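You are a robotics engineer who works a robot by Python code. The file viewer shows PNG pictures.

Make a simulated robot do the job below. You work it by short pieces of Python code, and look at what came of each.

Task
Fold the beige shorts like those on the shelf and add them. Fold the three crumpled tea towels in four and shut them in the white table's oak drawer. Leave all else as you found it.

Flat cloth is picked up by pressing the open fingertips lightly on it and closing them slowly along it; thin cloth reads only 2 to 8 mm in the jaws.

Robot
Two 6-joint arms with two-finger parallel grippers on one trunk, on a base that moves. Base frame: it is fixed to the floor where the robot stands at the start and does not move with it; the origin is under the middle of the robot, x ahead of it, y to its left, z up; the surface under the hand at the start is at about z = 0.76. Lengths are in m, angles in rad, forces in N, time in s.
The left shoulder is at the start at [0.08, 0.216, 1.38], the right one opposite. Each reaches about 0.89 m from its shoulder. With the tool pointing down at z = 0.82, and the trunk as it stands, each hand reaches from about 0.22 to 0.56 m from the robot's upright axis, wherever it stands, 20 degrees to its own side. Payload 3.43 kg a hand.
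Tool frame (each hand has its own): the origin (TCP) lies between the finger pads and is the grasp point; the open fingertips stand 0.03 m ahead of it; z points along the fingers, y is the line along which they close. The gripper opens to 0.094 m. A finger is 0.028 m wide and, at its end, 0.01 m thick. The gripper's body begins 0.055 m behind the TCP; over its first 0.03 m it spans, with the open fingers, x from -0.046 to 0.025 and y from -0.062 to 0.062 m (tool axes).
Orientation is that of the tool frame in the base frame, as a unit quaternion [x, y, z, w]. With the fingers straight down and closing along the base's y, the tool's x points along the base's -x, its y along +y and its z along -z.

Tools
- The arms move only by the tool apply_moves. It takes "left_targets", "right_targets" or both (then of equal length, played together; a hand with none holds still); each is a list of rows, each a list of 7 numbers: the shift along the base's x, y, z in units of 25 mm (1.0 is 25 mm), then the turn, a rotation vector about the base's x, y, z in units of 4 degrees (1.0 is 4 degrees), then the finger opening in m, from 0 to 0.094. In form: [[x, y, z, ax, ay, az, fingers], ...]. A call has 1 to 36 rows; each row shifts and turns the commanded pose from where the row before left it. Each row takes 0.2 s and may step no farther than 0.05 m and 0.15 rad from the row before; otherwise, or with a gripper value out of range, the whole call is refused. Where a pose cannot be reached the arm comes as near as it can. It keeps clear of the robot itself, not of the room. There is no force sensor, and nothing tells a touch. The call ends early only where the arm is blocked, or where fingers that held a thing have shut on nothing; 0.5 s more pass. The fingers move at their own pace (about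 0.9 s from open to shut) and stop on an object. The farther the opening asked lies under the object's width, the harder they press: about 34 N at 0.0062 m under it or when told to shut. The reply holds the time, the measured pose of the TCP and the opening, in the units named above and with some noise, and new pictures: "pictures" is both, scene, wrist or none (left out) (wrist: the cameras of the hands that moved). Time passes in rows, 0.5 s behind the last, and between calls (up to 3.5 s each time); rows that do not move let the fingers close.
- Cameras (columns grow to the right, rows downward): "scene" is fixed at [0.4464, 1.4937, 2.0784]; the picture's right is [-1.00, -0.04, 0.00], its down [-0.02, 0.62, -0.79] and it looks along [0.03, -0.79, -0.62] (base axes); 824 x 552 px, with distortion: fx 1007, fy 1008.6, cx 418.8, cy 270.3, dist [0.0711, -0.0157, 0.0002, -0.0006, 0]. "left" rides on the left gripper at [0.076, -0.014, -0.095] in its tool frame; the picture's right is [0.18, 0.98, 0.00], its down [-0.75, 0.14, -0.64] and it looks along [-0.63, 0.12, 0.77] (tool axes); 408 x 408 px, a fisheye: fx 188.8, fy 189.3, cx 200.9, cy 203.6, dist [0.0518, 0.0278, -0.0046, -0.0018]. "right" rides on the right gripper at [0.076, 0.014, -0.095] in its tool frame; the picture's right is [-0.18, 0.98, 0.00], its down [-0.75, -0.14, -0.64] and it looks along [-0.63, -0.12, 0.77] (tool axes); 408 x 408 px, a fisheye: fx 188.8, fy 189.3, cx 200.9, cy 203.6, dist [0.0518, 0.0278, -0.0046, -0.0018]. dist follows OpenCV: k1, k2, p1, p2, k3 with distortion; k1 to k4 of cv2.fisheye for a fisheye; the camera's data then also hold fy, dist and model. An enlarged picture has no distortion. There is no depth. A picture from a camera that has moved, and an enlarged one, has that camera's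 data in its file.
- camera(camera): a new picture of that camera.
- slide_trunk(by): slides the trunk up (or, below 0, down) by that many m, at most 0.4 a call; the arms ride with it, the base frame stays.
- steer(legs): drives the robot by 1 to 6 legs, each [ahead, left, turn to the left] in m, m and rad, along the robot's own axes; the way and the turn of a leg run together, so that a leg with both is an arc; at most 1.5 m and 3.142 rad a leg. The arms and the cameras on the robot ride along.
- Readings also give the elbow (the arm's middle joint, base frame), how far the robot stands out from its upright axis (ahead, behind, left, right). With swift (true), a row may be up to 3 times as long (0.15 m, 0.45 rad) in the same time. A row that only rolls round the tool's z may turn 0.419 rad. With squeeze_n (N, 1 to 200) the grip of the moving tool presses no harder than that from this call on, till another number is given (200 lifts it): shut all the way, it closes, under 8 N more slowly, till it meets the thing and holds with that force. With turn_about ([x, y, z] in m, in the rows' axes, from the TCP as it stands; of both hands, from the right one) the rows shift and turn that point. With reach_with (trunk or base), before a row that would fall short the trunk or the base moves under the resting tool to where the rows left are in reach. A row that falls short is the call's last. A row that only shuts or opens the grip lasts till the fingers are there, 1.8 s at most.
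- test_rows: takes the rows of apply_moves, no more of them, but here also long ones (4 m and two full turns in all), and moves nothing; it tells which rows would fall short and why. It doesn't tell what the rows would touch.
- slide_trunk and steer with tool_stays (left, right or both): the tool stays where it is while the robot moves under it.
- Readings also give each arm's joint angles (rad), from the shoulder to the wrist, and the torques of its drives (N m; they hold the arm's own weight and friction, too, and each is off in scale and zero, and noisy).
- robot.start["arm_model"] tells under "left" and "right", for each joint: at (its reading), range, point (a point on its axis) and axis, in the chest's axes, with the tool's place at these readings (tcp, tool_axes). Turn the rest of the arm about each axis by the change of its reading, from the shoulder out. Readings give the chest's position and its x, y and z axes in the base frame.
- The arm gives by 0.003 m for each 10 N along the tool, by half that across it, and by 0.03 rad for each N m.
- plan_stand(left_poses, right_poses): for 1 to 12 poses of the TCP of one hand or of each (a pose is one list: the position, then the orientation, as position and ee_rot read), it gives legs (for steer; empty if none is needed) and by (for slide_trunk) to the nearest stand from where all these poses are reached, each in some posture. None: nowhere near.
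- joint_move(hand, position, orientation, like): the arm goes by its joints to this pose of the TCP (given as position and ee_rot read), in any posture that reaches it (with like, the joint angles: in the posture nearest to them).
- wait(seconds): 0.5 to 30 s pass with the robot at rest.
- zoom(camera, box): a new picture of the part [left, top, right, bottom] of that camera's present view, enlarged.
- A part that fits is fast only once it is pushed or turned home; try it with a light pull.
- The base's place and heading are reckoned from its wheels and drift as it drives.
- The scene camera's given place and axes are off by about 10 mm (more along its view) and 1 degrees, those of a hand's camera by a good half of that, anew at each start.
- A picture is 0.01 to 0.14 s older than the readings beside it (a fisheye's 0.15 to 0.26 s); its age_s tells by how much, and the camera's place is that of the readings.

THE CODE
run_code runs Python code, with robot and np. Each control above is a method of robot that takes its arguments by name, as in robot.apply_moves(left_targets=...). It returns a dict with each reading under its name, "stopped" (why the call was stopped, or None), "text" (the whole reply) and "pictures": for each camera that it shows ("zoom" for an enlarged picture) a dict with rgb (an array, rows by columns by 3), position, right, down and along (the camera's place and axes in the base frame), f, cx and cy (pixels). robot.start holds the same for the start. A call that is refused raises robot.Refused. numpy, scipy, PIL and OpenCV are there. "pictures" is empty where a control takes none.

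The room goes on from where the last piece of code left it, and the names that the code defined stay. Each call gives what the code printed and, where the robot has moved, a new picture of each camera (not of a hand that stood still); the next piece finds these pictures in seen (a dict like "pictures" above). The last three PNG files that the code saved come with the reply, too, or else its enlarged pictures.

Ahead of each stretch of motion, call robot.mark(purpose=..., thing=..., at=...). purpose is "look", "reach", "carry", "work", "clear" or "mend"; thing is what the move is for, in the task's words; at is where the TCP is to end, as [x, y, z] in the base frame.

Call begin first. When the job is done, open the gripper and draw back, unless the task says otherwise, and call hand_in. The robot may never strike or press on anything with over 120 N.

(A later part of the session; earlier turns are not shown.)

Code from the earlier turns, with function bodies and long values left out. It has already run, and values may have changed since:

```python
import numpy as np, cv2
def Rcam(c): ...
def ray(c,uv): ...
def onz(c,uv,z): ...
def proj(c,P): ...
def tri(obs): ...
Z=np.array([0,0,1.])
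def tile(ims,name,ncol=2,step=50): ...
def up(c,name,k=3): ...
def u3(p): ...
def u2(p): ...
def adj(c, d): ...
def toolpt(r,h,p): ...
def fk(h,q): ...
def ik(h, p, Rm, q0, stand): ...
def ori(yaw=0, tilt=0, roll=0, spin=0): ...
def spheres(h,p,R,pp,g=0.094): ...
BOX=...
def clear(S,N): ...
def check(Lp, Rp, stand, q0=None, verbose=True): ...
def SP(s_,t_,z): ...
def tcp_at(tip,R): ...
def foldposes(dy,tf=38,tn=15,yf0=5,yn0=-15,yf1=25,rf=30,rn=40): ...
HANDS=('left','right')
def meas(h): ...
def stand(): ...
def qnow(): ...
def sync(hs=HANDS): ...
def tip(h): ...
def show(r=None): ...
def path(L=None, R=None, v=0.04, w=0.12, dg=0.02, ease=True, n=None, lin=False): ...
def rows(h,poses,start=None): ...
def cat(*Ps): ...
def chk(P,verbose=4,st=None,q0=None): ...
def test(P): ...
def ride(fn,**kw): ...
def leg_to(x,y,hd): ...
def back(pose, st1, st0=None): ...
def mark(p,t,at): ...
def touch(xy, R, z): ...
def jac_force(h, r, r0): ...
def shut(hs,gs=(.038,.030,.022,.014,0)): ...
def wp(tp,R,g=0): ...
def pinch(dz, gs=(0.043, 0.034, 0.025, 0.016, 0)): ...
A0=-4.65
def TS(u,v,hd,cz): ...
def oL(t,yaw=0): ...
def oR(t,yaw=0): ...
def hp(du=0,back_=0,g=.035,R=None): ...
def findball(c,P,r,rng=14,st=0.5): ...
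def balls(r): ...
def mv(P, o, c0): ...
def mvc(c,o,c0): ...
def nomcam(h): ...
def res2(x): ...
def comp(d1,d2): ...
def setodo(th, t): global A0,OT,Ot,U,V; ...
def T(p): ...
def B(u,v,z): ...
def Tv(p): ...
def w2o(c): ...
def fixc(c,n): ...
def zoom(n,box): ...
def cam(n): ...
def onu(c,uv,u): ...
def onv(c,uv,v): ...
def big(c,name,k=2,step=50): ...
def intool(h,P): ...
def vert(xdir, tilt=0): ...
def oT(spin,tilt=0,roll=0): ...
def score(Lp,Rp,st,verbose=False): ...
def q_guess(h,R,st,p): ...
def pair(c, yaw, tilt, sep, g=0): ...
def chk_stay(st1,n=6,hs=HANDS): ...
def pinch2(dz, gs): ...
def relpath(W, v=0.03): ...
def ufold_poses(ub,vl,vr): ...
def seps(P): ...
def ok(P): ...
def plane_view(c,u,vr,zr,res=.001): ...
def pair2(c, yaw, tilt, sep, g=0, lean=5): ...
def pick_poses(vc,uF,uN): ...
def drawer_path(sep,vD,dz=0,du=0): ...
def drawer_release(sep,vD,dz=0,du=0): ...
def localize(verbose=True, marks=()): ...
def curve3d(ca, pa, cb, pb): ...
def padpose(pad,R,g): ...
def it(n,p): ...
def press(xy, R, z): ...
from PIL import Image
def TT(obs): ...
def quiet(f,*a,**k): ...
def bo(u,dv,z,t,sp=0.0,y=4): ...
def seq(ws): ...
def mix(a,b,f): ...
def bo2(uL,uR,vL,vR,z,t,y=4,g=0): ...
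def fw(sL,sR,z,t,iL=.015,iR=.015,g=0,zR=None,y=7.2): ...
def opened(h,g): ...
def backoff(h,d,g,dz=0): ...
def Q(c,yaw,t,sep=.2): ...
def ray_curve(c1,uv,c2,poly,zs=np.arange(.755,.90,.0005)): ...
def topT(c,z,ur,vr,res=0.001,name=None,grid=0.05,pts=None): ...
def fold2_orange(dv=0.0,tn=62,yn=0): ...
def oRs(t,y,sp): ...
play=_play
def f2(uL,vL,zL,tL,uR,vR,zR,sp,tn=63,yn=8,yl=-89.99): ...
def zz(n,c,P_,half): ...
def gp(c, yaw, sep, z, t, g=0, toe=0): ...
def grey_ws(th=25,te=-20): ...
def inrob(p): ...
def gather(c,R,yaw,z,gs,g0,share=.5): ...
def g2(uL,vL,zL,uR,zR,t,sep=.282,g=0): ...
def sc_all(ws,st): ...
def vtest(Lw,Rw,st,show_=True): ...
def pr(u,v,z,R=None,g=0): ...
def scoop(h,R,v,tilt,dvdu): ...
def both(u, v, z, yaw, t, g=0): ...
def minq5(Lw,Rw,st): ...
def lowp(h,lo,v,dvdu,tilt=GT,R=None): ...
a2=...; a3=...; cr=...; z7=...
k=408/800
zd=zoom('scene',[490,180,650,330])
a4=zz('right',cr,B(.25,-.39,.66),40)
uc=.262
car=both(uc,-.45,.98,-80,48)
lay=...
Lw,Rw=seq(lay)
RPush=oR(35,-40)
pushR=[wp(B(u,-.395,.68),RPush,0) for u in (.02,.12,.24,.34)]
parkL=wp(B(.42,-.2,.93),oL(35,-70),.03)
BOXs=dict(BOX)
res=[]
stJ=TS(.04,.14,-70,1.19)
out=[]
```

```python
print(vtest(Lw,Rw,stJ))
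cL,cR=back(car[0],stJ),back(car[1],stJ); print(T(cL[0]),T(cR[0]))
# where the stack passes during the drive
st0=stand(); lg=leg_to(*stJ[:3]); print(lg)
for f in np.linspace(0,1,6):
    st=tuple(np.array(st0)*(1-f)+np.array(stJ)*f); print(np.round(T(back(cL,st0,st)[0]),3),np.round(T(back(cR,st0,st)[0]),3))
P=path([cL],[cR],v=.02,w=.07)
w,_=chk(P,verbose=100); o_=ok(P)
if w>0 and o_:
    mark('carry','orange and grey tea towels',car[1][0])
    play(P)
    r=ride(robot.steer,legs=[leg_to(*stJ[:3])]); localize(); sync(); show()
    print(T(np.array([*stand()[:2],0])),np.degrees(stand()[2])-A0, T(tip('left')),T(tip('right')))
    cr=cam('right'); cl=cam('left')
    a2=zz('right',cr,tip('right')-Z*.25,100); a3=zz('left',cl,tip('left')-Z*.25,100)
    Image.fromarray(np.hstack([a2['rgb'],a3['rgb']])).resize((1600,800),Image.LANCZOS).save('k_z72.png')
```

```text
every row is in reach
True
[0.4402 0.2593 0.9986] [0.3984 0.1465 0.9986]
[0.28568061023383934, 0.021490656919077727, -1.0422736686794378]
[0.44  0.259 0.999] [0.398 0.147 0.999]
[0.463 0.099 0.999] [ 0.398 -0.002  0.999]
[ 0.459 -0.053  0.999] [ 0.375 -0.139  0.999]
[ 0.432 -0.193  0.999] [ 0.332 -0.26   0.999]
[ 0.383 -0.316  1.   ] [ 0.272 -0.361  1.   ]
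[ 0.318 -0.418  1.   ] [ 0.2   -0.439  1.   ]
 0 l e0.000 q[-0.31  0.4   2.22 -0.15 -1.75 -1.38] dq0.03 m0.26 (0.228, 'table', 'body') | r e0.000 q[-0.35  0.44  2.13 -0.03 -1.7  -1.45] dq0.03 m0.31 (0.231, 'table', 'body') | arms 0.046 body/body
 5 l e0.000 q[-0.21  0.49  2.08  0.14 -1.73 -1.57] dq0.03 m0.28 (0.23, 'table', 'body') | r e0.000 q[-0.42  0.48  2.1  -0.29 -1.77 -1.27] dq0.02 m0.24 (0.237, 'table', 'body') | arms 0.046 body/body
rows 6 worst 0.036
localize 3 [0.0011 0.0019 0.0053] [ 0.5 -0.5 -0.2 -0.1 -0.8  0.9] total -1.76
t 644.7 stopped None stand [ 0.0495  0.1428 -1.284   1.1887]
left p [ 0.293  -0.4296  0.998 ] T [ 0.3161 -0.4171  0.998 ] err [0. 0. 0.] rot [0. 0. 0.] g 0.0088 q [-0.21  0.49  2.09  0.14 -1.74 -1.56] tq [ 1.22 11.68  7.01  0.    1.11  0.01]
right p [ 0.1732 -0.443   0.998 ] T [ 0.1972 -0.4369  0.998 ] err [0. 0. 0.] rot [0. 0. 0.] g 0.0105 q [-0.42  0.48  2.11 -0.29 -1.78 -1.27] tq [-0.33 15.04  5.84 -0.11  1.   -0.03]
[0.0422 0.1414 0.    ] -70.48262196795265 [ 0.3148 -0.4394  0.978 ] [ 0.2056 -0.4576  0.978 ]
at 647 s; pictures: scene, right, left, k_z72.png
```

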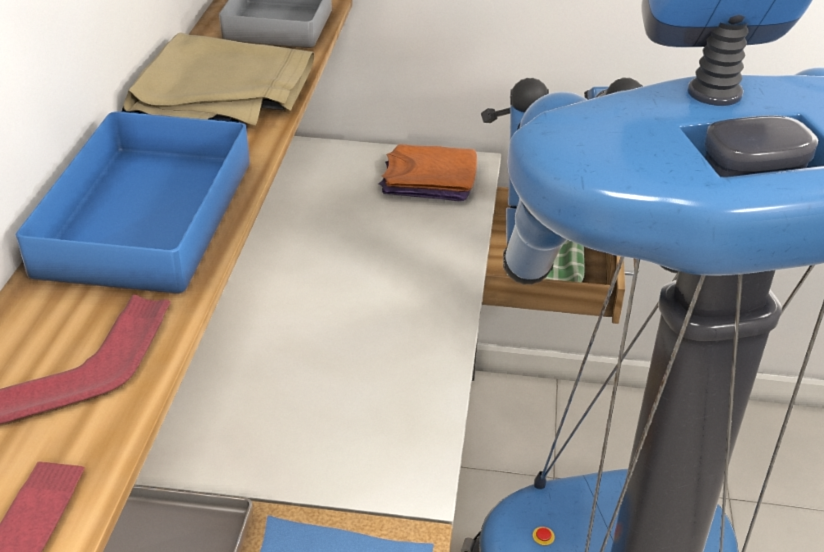

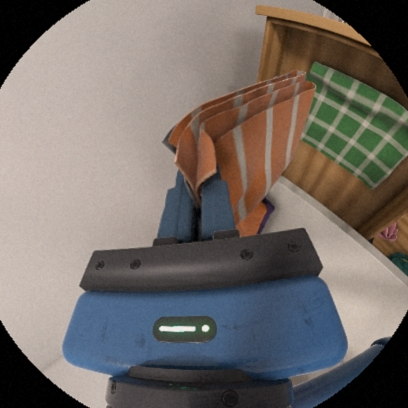

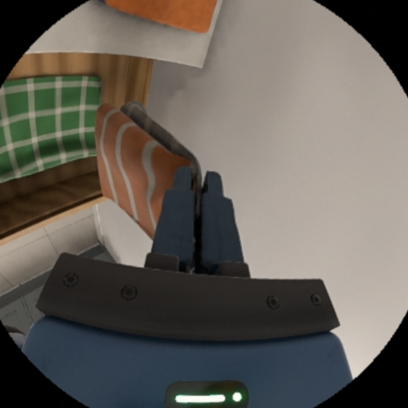

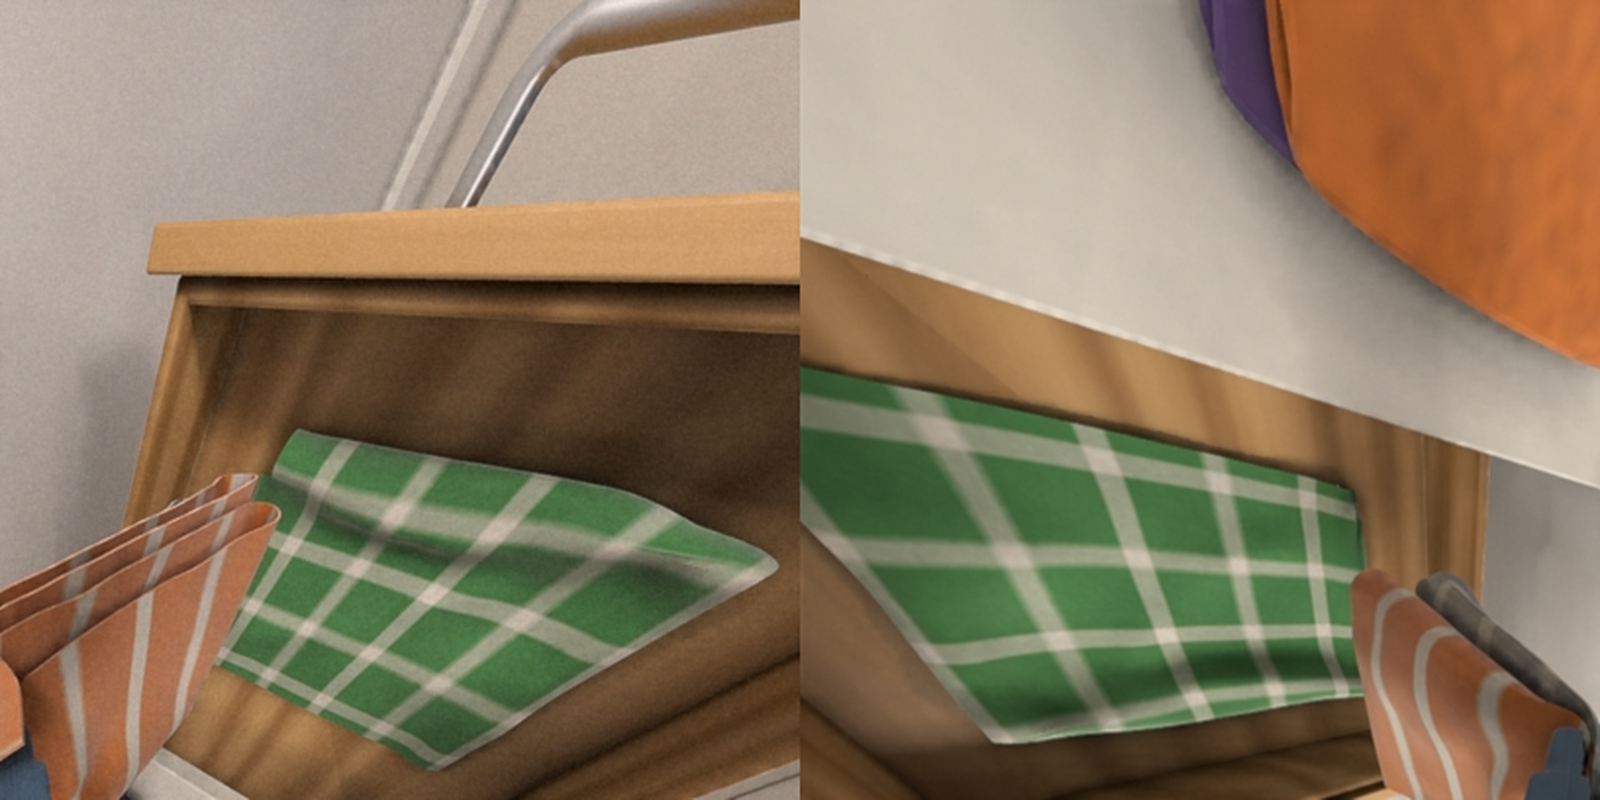

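```python
im=[topT(c,z_,(.05,.45),(-.62,-.18),res=.0008) for z_ in (.645,.72) for c in (cr,cl)]
Image.fromarray(np.vstack([np.hstack(im[:2]),np.hstack(im[2:])])).save('k_t20.png')
k=408/800
print('green near-back corner',TT([(a2,(433*k,769*k)),(cl,(0,88))]))
print('green near-front corner',TT([(a2,(777*k,567*k)),(a3,((997-800)*k,743*k))]))
print('green far-back corner',np.round(T(np.ravel(onz(a3,((1357-800)*k,488*k),.645))),3))
print('green far-front corner',np.round(T(np.ravel(onz(a2,(298*k,430*k),.655))),3))
print('inner corner of rim',np.round(T(np.ravel(onz(a2,(190*k,305*k),.72))),3))
print('table edge',[np.round(T(np.ravel(onz(a3,((x-800)*k,y*k),.7605))),3) for x,y in [(900,265),(1200,356),(1550,472)]])
print('far rim',[np.round(T(np.ravel(onz(a3,((x-800)*k,y*k),.72))),3) for x,y in [(1455,500),(1488,500)]])
```

```text
green near-back corner (array([ 0.3297, -0.2985,  0.6674]), array([0.0229, 0.0229]))
green near-front corner (array([ 0.1752, -0.2646,  0.665 ]), array([0.0016, 0.0016]))
green far-back corner [ 0.336 -0.504  0.645]
green far-front corner [ 0.157 -0.489  0.655]
inner corner of rim [ 0.104 -0.556  0.72 ]
table edge [array([ 0.386, -0.337,  0.76 ]), array([ 0.387, -0.402,  0.76 ]), array([ 0.386, -0.596,  0.76 ])]
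far rim [array([ 0.351, -0.542,  0.72 ]), array([ 0.355, -0.572,  0.72 ])]
at 647 s; pictures: k_t20.png
```

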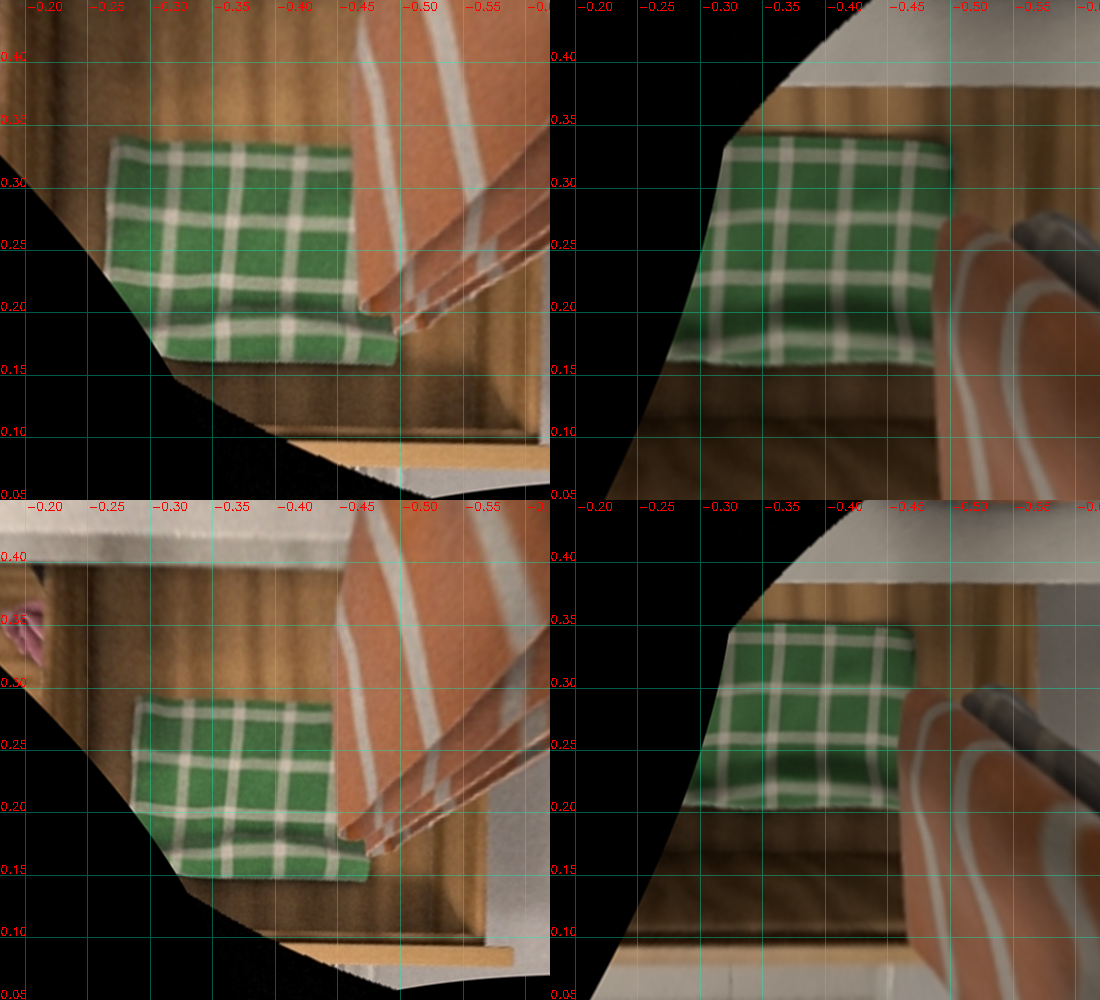

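```python
uc=.266
ws=[both(uc,-.495,.94,-79,44),both(uc,-.510,.895,-78,42),both(uc,-.512,.858,-78,42)]
L_,R_=seq(ws); P=path(L_,R_,v=.02,w=.07)
w,_=chk(P,verbose=3); o_=ok(P)
if w>0 and o_:
    mark('carry','orange and grey tea towels',B(uc,-.32,.71))
    play(P); show()
    cr=cam('right'); cl=cam('left')
    a2=zz('right',cr,tip('right')-Z*.15,90); a3=zz('left',cl,tip('left')-Z*.15,90)
    Image.fromarray(np.hstack([a2['rgb'],a3['rgb']])).resize((1600,800),Image.LANCZOS).save('k_z73.png')
```

```text
0 l e0.000 q[-0.21  0.5   2.05  0.14 -1.72 -1.56] dq0.04 m0.28 (0.098, 'table', 'upper') | r e0.000 q[-0.4   0.49  2.08 -0.27 -1.76 -1.27] dq0.03 m0.25 (0.117, 'dr_front', 'upper') | arms 0.047 body/body
 3 l e0.000 q[-0.22  0.54  1.85  0.11 -1.63 -1.55] dq0.06 m0.38 (0.105, 'table', 'upper') | r e0.000 q[-0.33  0.51  1.91 -0.17 -1.66 -1.28] dq0.05 m0.35 (0.123, 'dr_front', 'upper') | arms 0.046 body/body
 6 l e0.000 q[-0.23  0.51  1.72  0.1  -1.49 -1.55] dq0.05 m0.51 (0.1, 'table', 'upper') | r e0.000 q[-0.3   0.47  1.79 -0.13 -1.52 -1.29] dq0.05 m0.48 (0.123, 'dr_front', 'upper') | arms 0.046 body/body
 8 l e0.000 q[-0.23  0.47  1.69  0.1  -1.43 -1.55] dq0.02 m0.58 (0.096, 'table', 'upper') | r e0.000 q[-0.3   0.44  1.76 -0.13 -1.46 -1.28] dq0.02 m0.55 (0.122, 'dr_front', 'upper') | arms 0.046 body/body
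rows 9 worst 0.037
t 652.0 stopped None stand [ 0.0494  0.1429 -1.284   1.1887]
left p [ 0.2959 -0.4906  0.8799] T [ 0.3223 -0.4778  0.8799] err [ 1.   2.2 -0.2] rot [-0.4  0.2 -0. ] g 0.0088 q [-0.22  0.47  1.7   0.1  -1.42 -1.56] tq [ 0.63 12.91  9.05 -0.02  0.83  0.04]
right p [ 0.1762 -0.51    0.8804] T [ 0.2038 -0.5036  0.8804] err [0.1 1.4 0.3] rot [-0.1 -0.1  0.3] g 0.0105 q [-0.3   0.43  1.76 -0.12 -1.46 -1.28] tq [ 0.31 16.74  7.83 -0.08  0.78 -0.05]
at 654 s; pictures: scene, right, left, k_z73.png
```

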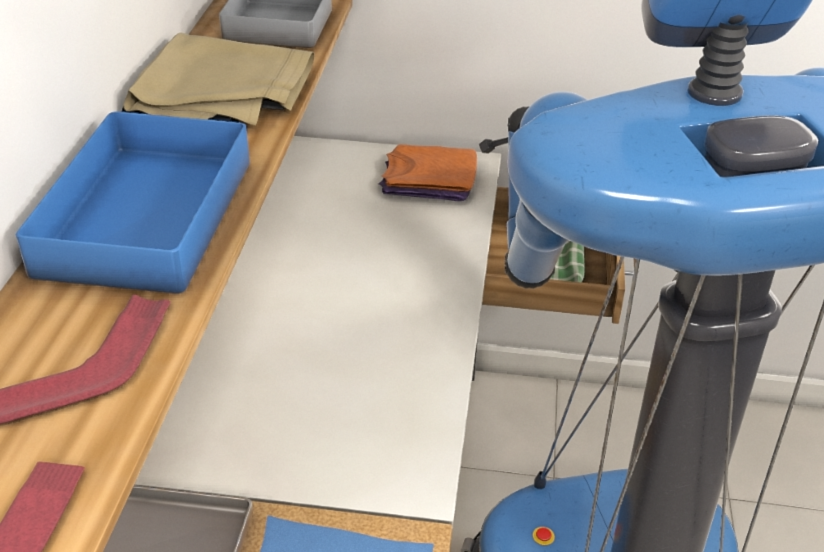

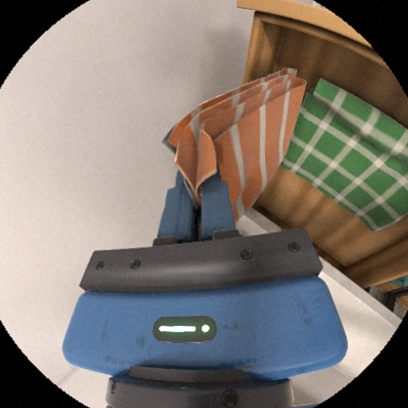

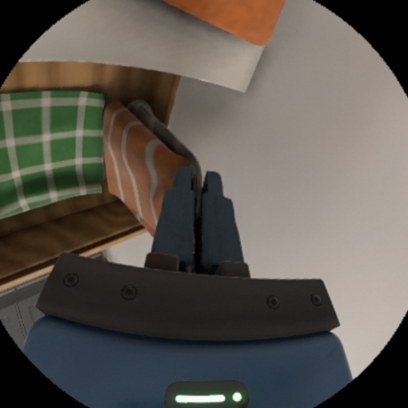

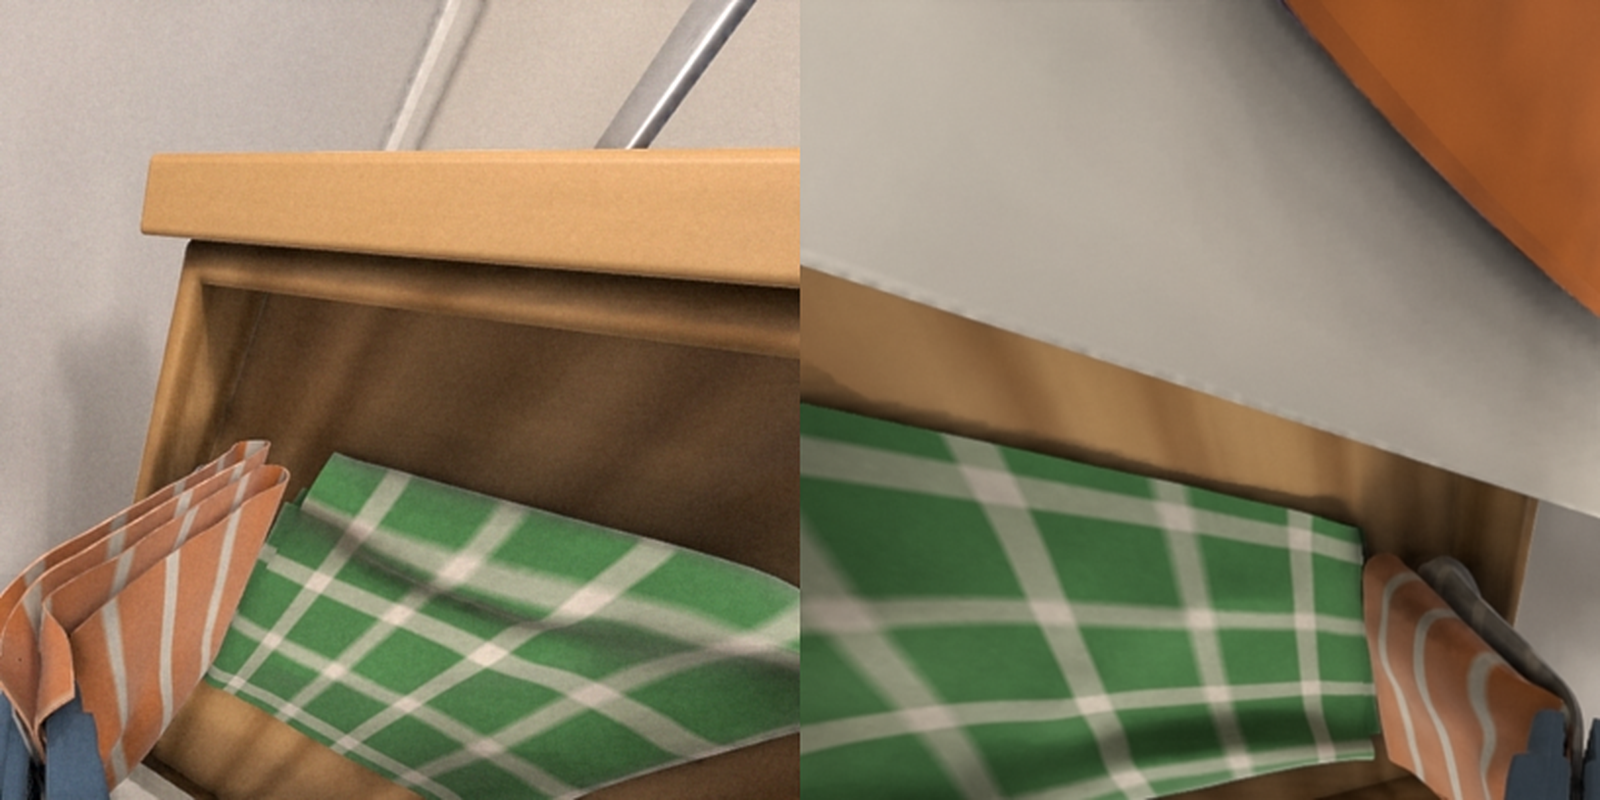

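```python
ws=[both(uc,-.505,.838,-78,42),both(uc,-.475,.824,-80,40),both(uc,-.433,.798,-83,36),both(uc,-.39,.762,-86,31)]
ws2=[both(uc,-.35,.721,-89,26),both(uc,-.322,.690,-90,23)]
L2,R2=seq(ws+ws2); Pall=path(L2,R2,v=.02,w=.08); w2,_=chk(Pall,verbose=4); print(ok(Pall))
L_,R_=seq(ws); P=path(L_,R_,v=.02,w=.08)
if w2>0 and ok(P):
    play(P); show()
    cr=cam('right'); cl=cam('left')
    a2=zz('right',cr,B(.22,-.44,.68),120); a3=zz('left',cl,B(.30,-.44,.68),120)
    Image.fromarray(np.hstack([a2['rgb'],a3['rgb']])).resize((1600,800),Image.LANCZOS).save('k_z74.png')
```

```text
0 l e0.000 q[-0.23  0.46  1.69  0.1  -1.41 -1.56] dq0.02 m0.60 (0.093, 'table', 'upper') | r e0.000 q[-0.3   0.42  1.75 -0.13 -1.44 -1.28] dq0.02 m0.57 (0.122, 'dr_front', 'upper') | arms 0.046 body/body
 4 l e0.000 q[-0.19  0.33  1.8   0.17 -1.47 -1.63] dq0.03 m0.54 (0.075, 'table', 'upper') | r e0.000 q[-0.39  0.3   1.84 -0.2  -1.49 -1.13] dq0.04 m0.51 (0.124, 'dr_front', 'finger') | arms 0.046 body/body
 8 l e0.000 q[-0.15  0.22  1.85  0.23 -1.55 -1.72] dq0.03 m0.46 (0.059, 'table', 'body') | r e0.000 q[-0.49  0.2   1.87 -0.23 -1.56 -0.96] dq0.04 m0.45 (0.098, 'dr_front', 'finger') | arms 0.046 body/body
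12 l e0.000 q[-0.11  0.12  1.83  0.25 -1.57 -1.82] dq0.03 m0.44 (0.025, 'table', 'body') | r e0.000 q[-0.57  0.12  1.84 -0.22 -1.56 -0.79] dq0.04 m0.45 (0.044, 'dr_left', 'body') | arms 0.046 body/body
14 l e0.000 q[-0.11  0.09  1.83  0.25 -1.56 -1.84] dq0.01 m0.44 (0.014, 'grey', 'cam') | r e0.000 q[-0.6   0.09  1.82 -0.21 -1.54 -0.74] dq0.01 m0.47 (0.023, 'dr_left', 'body') | arms 0.046 body/body
rows 15 worst 0.014
True
t 658.5 stopped None stand [ 0.0494  0.1429 -1.284   1.1888]
left p [ 0.3053 -0.3816  0.7878] T [ 0.3258 -0.3685  0.7878] err [0.3 2.1 0.4] rot [-0.2 -0.1  0.2] g 0.0088 q [-0.15  0.21  1.86  0.22 -1.55 -1.73] tq [0.11 9.61 8.93 0.05 0.67 0.09]
right p [ 0.1858 -0.3836  0.7884] T [ 0.2066 -0.3769  0.7884] err [1.  2.1 1. ] rot [-0.4  0.1 -0.2] g 0.0103 q [-0.5   0.2   1.88 -0.24 -1.56 -0.95] tq [ 0.3  12.74  7.2  -0.11  0.49 -0.03]
at 660 s; pictures: scene, right, left, k_z74.png
```

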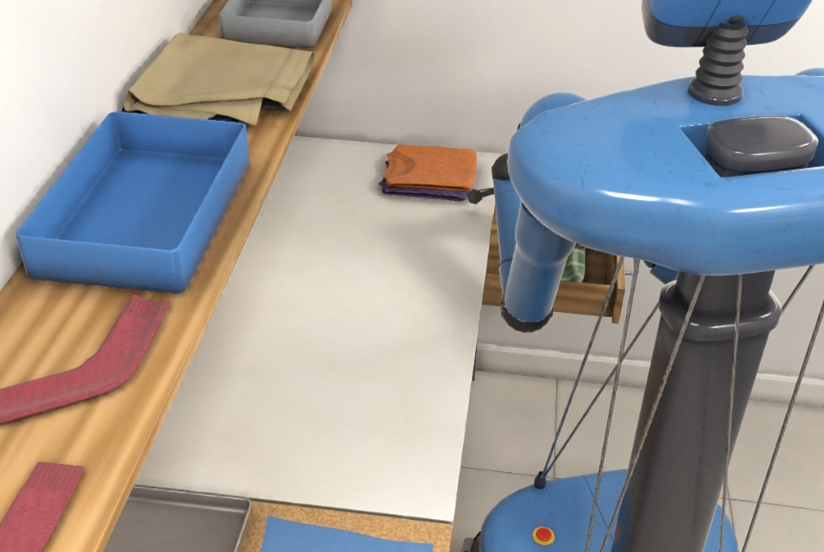

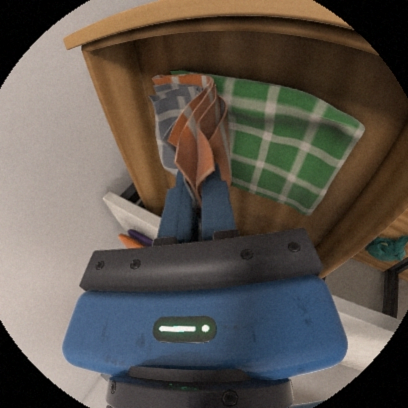

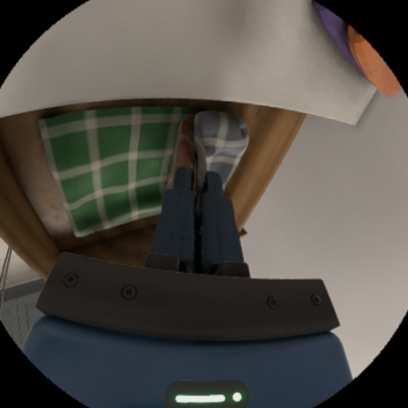

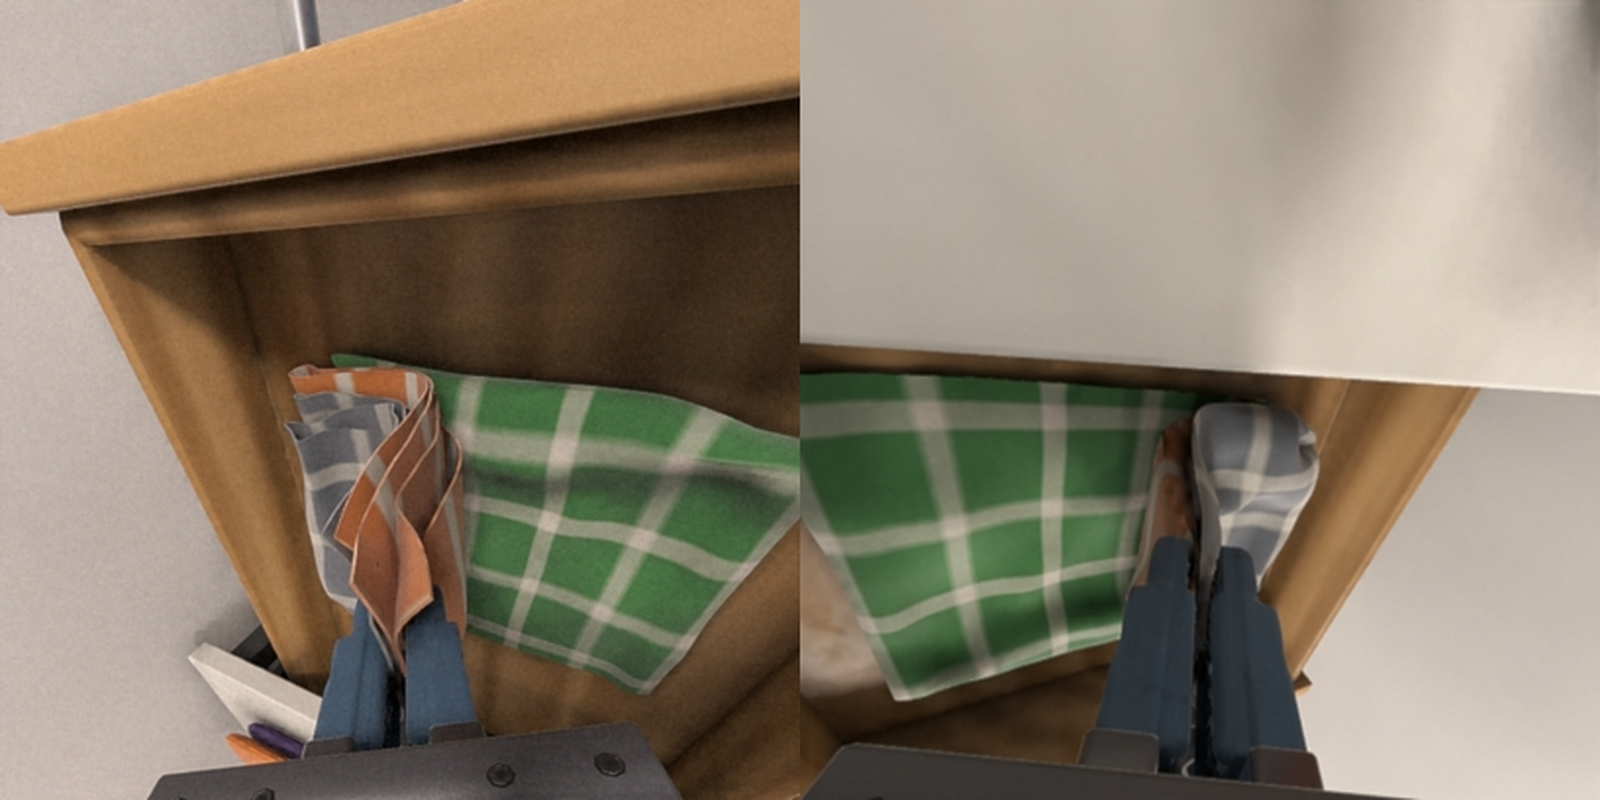

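```python
L_,R_=seq(ws2); P=path(L_,R_,v=.017,w=.08); w,_=chk(P,verbose=100)
if w>0 and ok(P):
    play(P); show()
    cr=cam('right'); cl=cam('left')
    print(T(np.array(cl['position'])),T(np.array(cr['position'])))
    a2=zz('right',cr,B(.22,-.38,.67),130); a3=zz('left',cl,B(.30,-.38,.67),130)
    Image.fromarray(np.hstack([a2['rgb'],a3['rgb']])).resize((1600,800),Image.LANCZOS).save('k_z75.png')
    zd=zoom('scene',[465,170,650,330]); Image.fromarray(zd['rgb']).save('k_z76.png')
```

```text
0 l e0.000 q[-0.14  0.21  1.85  0.23 -1.55 -1.74] dq0.01 m0.45 (0.054, 'table', 'body') | r e0.000 q[-0.5   0.19  1.87 -0.23 -1.56 -0.94] dq0.01 m0.45 (0.096, 'dr_front', 'finger') | arms 0.046 body/body
 7 l e0.000 q[-0.11  0.09  1.82  0.25 -1.56 -1.84] dq0.01 m0.44 (0.014, 'grey', 'cam') | r e0.000 q[-0.6   0.09  1.82 -0.21 -1.54 -0.74] dq0.01 m0.47 (0.023, 'dr_left', 'body') | arms 0.046 body/body
rows 8 worst 0.014
t 664.5 stopped None stand [ 0.0494  0.1429 -1.284   1.1887]
left p [ 0.3099 -0.322   0.7175] T [ 0.3272 -0.3087  0.7175] err [0.4 1.8 0.2] rot [-0.4 -0.1 -0.1] g 0.0086 q [-0.11  0.08  1.83  0.25 -1.56 -1.84] tq [1.23 7.54 9.05 0.14 0.47 0.03]
right p [ 0.1902 -0.3155  0.7176] T [ 0.2073 -0.3087  0.7176] err [0.8 1.8 0.3] rot [-0.2  0.3  0.2] g 0.0103 q [-0.6   0.09  1.82 -0.22 -1.54 -0.74] tq [ 0.62 10.98  7.57  0.    0.33 -0.08]
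[ 0.4169 -0.2712  0.7838] [ 0.1091 -0.2612  0.7985]
at 667 s; pictures: scene, right, left, k_z75.png, k_z76.png
```

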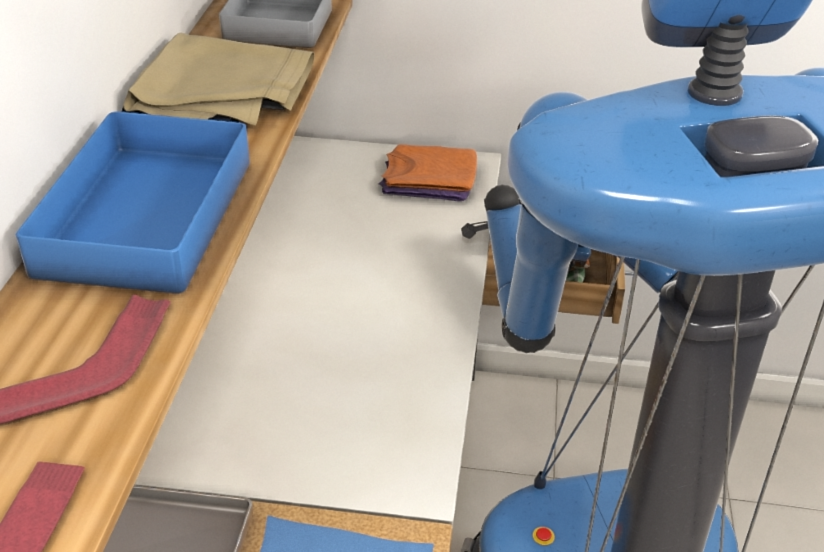

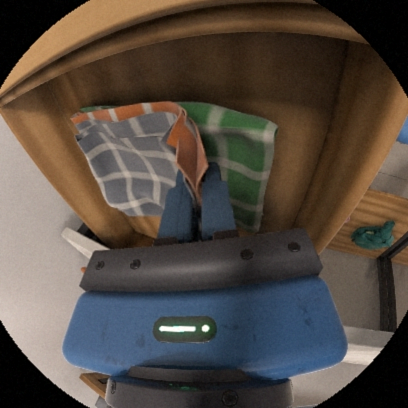

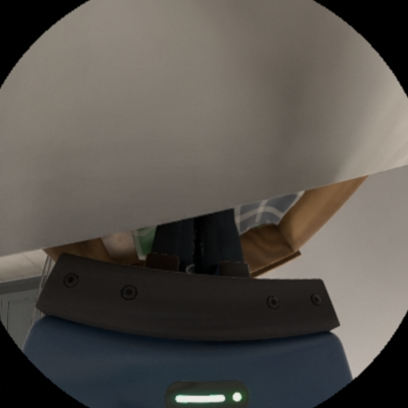

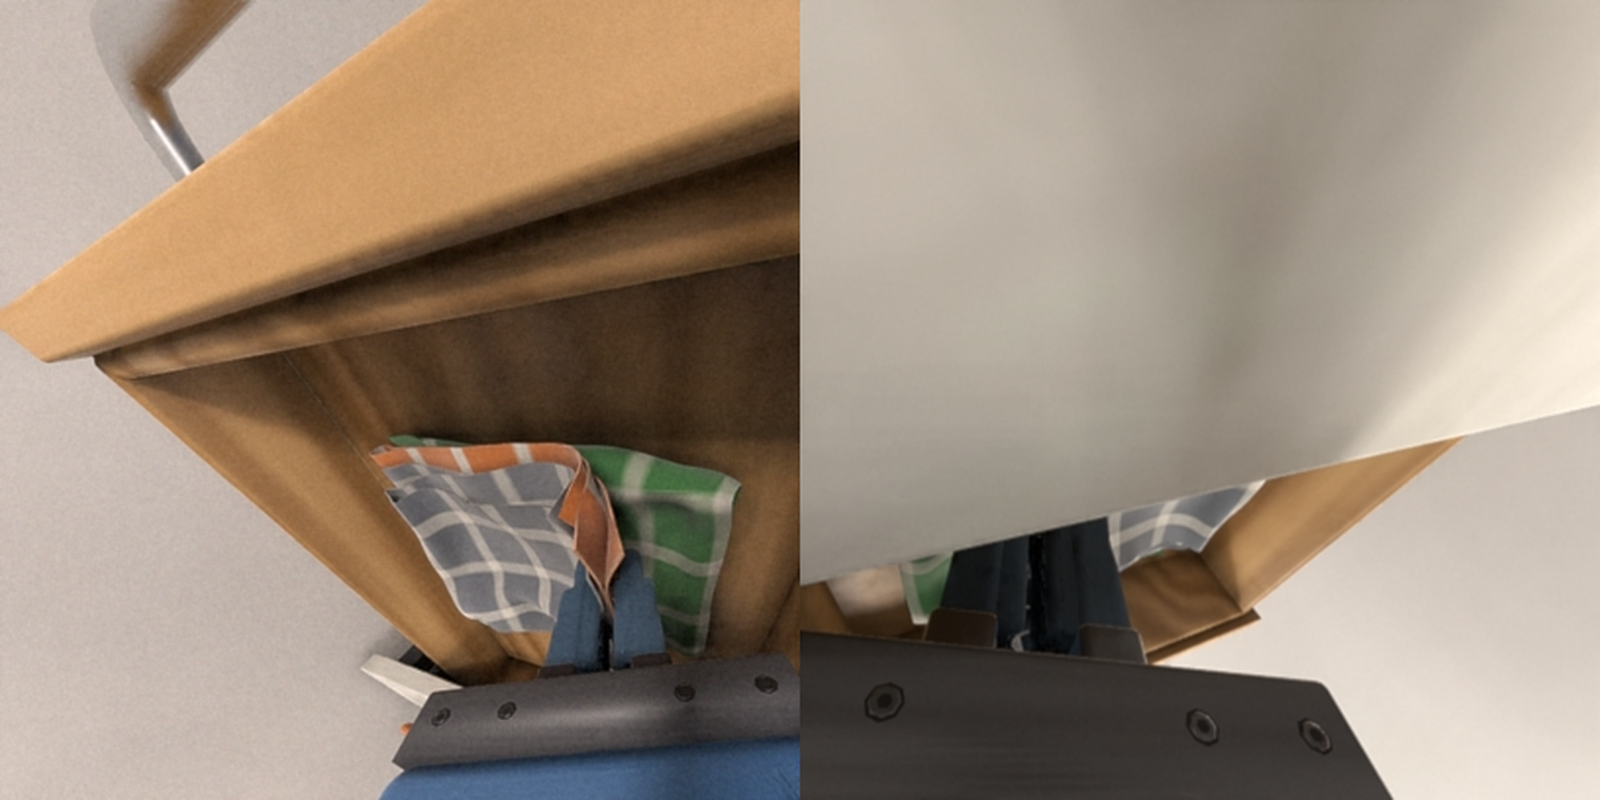

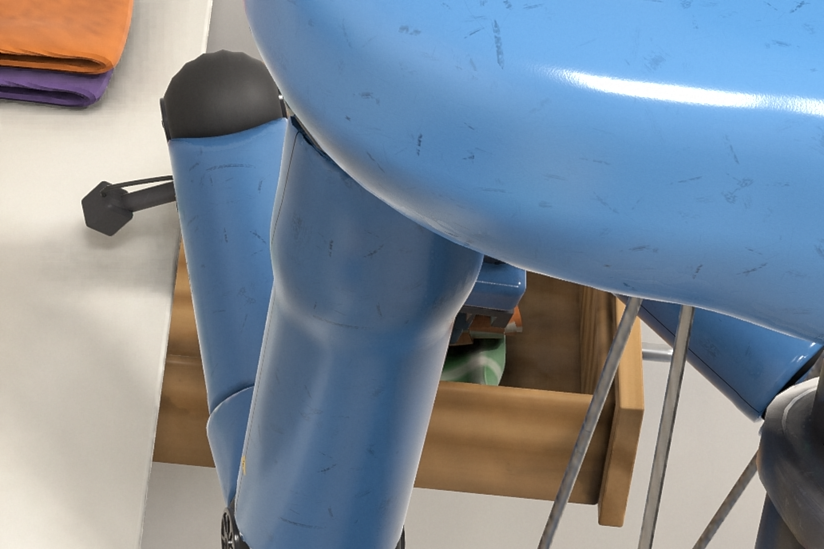

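```python
ws=[both(uc,-.312,.694,-90,23,.030),both(uc,-.296,.722,-90,24,.034),both(uc,-.288,.765,-90,25,.034),both(uc,-.30,.83,-90,27,.03)]
L_,R_=seq(ws)
Pt=path(L_,R_,v=[.01,.016,.022,.03],dg=.1); w,_=chk(Pt,verbose=2); o_=ok(Pt)
if w>0 and o_:
    mark('clear','orange and grey tea towels',ws[-1][1][0])
    play({h:[opened(h,.028)] for h in HANDS})
    P=path(L_,R_,v=[.01,.016,.022,.03]); play(P); show()
    cr=cam('right'); cl=cam('left')
    a2=zz('right',cr,B(.24,-.38,.66),85); a3=zz('left',cl,B(.26,-.38,.66),85)
    Image.fromarray(np.hstack([a2['rgb'],a3['rgb']])).resize((1600,800),Image.LANCZOS).save('k_z77.png')
```

```text
0 l e0.000 q[-0.1   0.08  1.84  0.25 -1.57 -1.84] dq0.01 m0.44 (0.015, 'grey', 'cam') | r e0.000 q[-0.6   0.09  1.83 -0.22 -1.55 -0.74] dq0.01 m0.46 (0.022, 'dr_left', 'body') | arms 0.046 body/body
 2 l e0.000 q[-0.09  0.05  1.93  0.26 -1.62 -1.84] dq0.06 m0.39 (0.024, 'table', 'body') | r e0.000 q[-0.64  0.07  1.9  -0.24 -1.6  -0.71] dq0.04 m0.41 (0.03, 'dr_left', 'finger') | arms 0.046 body/body
 4 l e0.000 q[-0.08  0.04  2.05  0.27 -1.71 -1.82] dq0.06 m0.29 (0.039, 'dr_left', 'finger') | r e0.000 q[-0.68  0.08  2.   -0.27 -1.7  -0.71] dq0.06 m0.30 (0.039, 'dr_left', 'finger') | arms 0.046 body/body
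 6 l e0.000 q[-0.08  0.09  2.16  0.28 -1.84 -1.78] dq0.06 m0.17 (0.06, 'table', 'upper') | r e0.000 q[-0.69  0.13  2.1  -0.3  -1.84 -0.75] dq0.07 m0.17 (0.081, 'dr_left', 'finger') | arms 0.046 body/body
 8 l e0.000 q[-0.08  0.16  2.2   0.29 -1.93 -1.75] dq0.03 m0.08 (0.059, 'table', 'upper') | r e0.000 q[-0.68  0.2   2.14 -0.32 -1.93 -0.81] dq0.03 m0.08 (0.12, 'dr_left', 'finger') | arms 0.046 body/body
rows 9 worst 0.011
t 672.9 stopped None stand [ 0.0494  0.1429 -1.284   1.1887]
left p [ 0.3117 -0.2982  0.8574] T [ 0.3277 -0.2849  0.8574] err [0.9 1.7 1. ] rot [-0.3  0.2 -0. ] g 0.0296 q [-0.08  0.16  2.21  0.3  -1.93 -1.74] tq [0.75 7.6  6.93 0.1  0.72 0.05]
right p [ 0.1913 -0.2916  0.8572] T [ 0.2072 -0.2847  0.8572] err [0.6 1.9 0.8] rot [0.1 0.1 0.3] g 0.0307 q [-0.68  0.2   2.15 -0.32 -1.93 -0.81] tq [-0.13 10.72  6.04 -0.19  0.57 -0.06]
at 673 s; pictures: scene, right, left, k_z77.png
```

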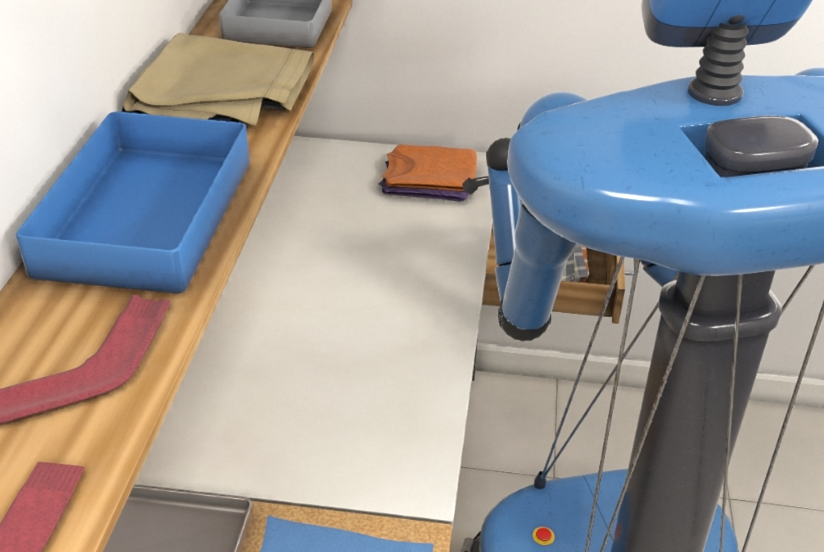

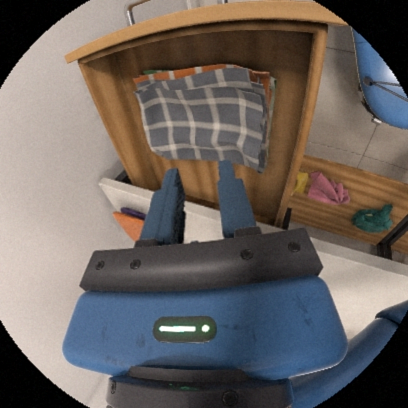

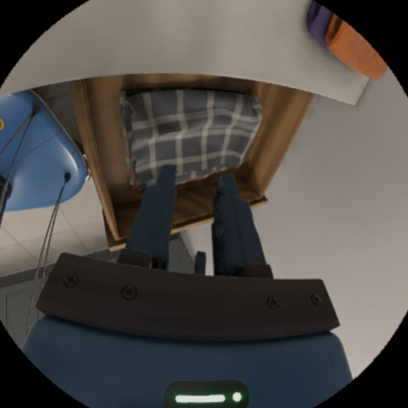

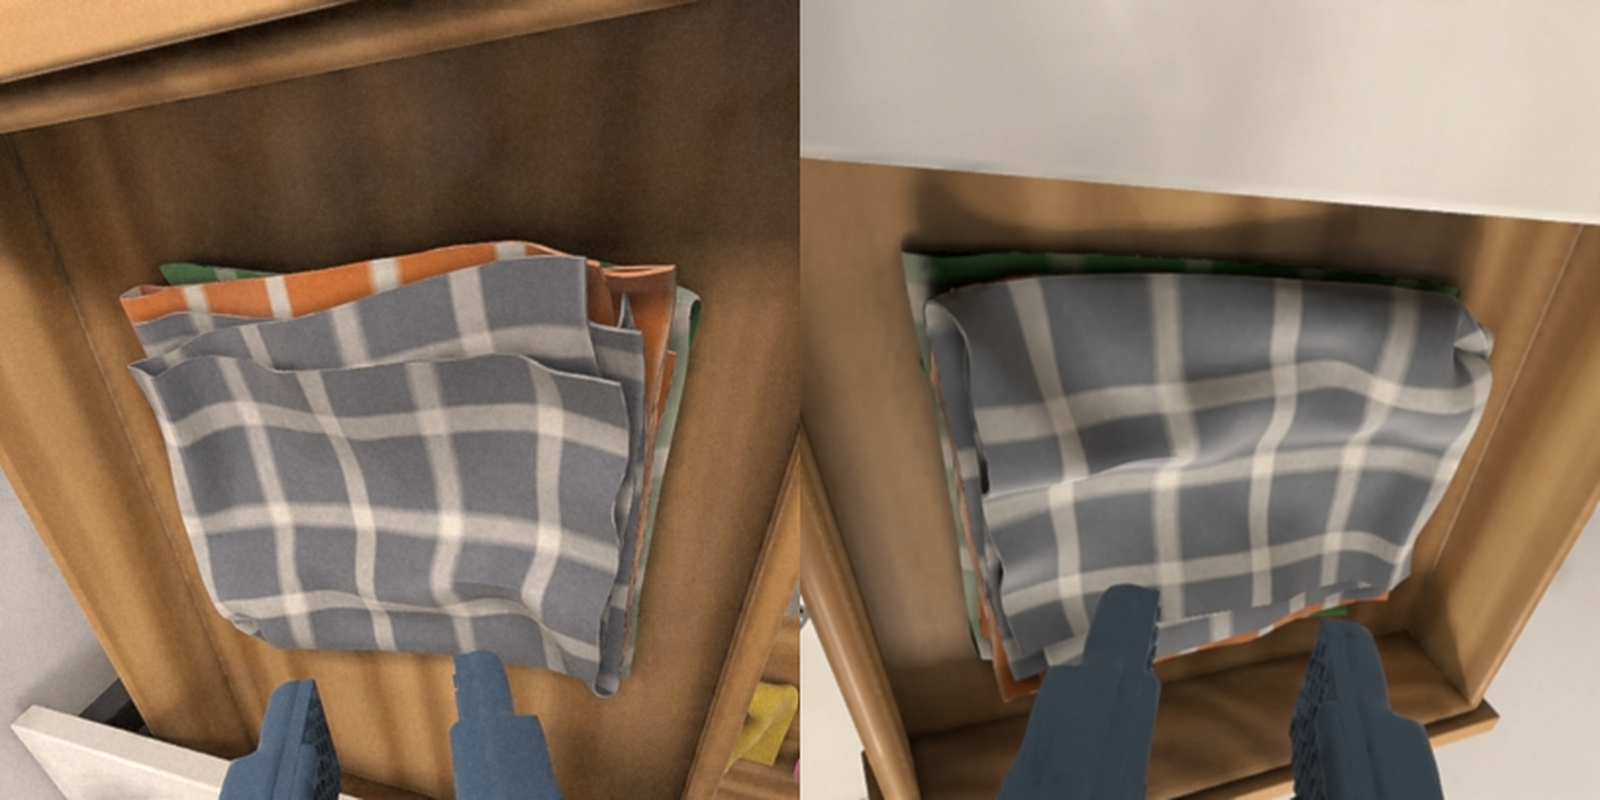

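```python
k=408/800
pairs=[('x near-back',(532,615),(1052,411)),('x2',(437,603),(1175,399)),('x3',(373,603),(1287,378)),('x4',(293,607),(1385,387)),
('mid1',(547,542),(1066,494)),('mid2',(451,524),(1165,487)),('mid3',(362,517),(1270,468)),('mid4',(280,517),(1352,462)),
('front1',(547,419),(1072,587)),('front2',(438,418),(1165,575)),('front3',(335,420),(1258,557)),('front4',(258,414),(1333,543)),
('top far corner',(130,366),(1408,575)),('orange far corner',(122,297),(1387,598)),('orange near corner',(675,266),(1005,700)),('spine near',(605,692),(935,305))]
for nm,p,q in pairs:
    a_,e_=TT([(a2,(p[0]*k,p[1]*k)),(a3,((q[0]-800)*k,q[1]*k))]); print(nm,np.round(a_,3),np.round(e_[0],4))
Image.fromarray(np.hstack([topT(c,.672,(.09,.40),(-.58,-.2),res=.0005) for c in (cr,cl)])).save('k_t21.png')
zd=zoom('scene',[545,225,625,300]); Image.fromarray(zd['rgb']).save('k_z78.png')
```

```text
x near-back [ 0.295 -0.31   0.662] 0.0039
x2 [ 0.296 -0.361  0.66 ] 0.0046
x3 [ 0.303 -0.407  0.66 ] 0.0006
x4 [ 0.303 -0.451  0.673] 0.0007
mid1 [ 0.259 -0.31   0.658] 0.0007
mid2 [ 0.255 -0.356  0.656] 0.0002
mid3 [ 0.258 -0.41   0.652] 0.0017
mid4 [ 0.259 -0.457  0.656] 0.0
front1 [ 0.208 -0.312  0.656] 0.0
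front2 [ 0.208 -0.358  0.658] 0.0001
front3 [ 0.21  -0.411  0.657] 0.0007
front4 [ 0.21  -0.458  0.654] 0.0024
top far corner [ 0.185 -0.516  0.665] 0.0004
orange far corner [ 0.16  -0.516  0.655] 0.0009
orange near corner [ 0.159 -0.27   0.673] 0.0011
spine near [ 0.332 -0.272  0.665] 0.0015
at 673 s; pictures: k_t21.png, k_z78.png
```

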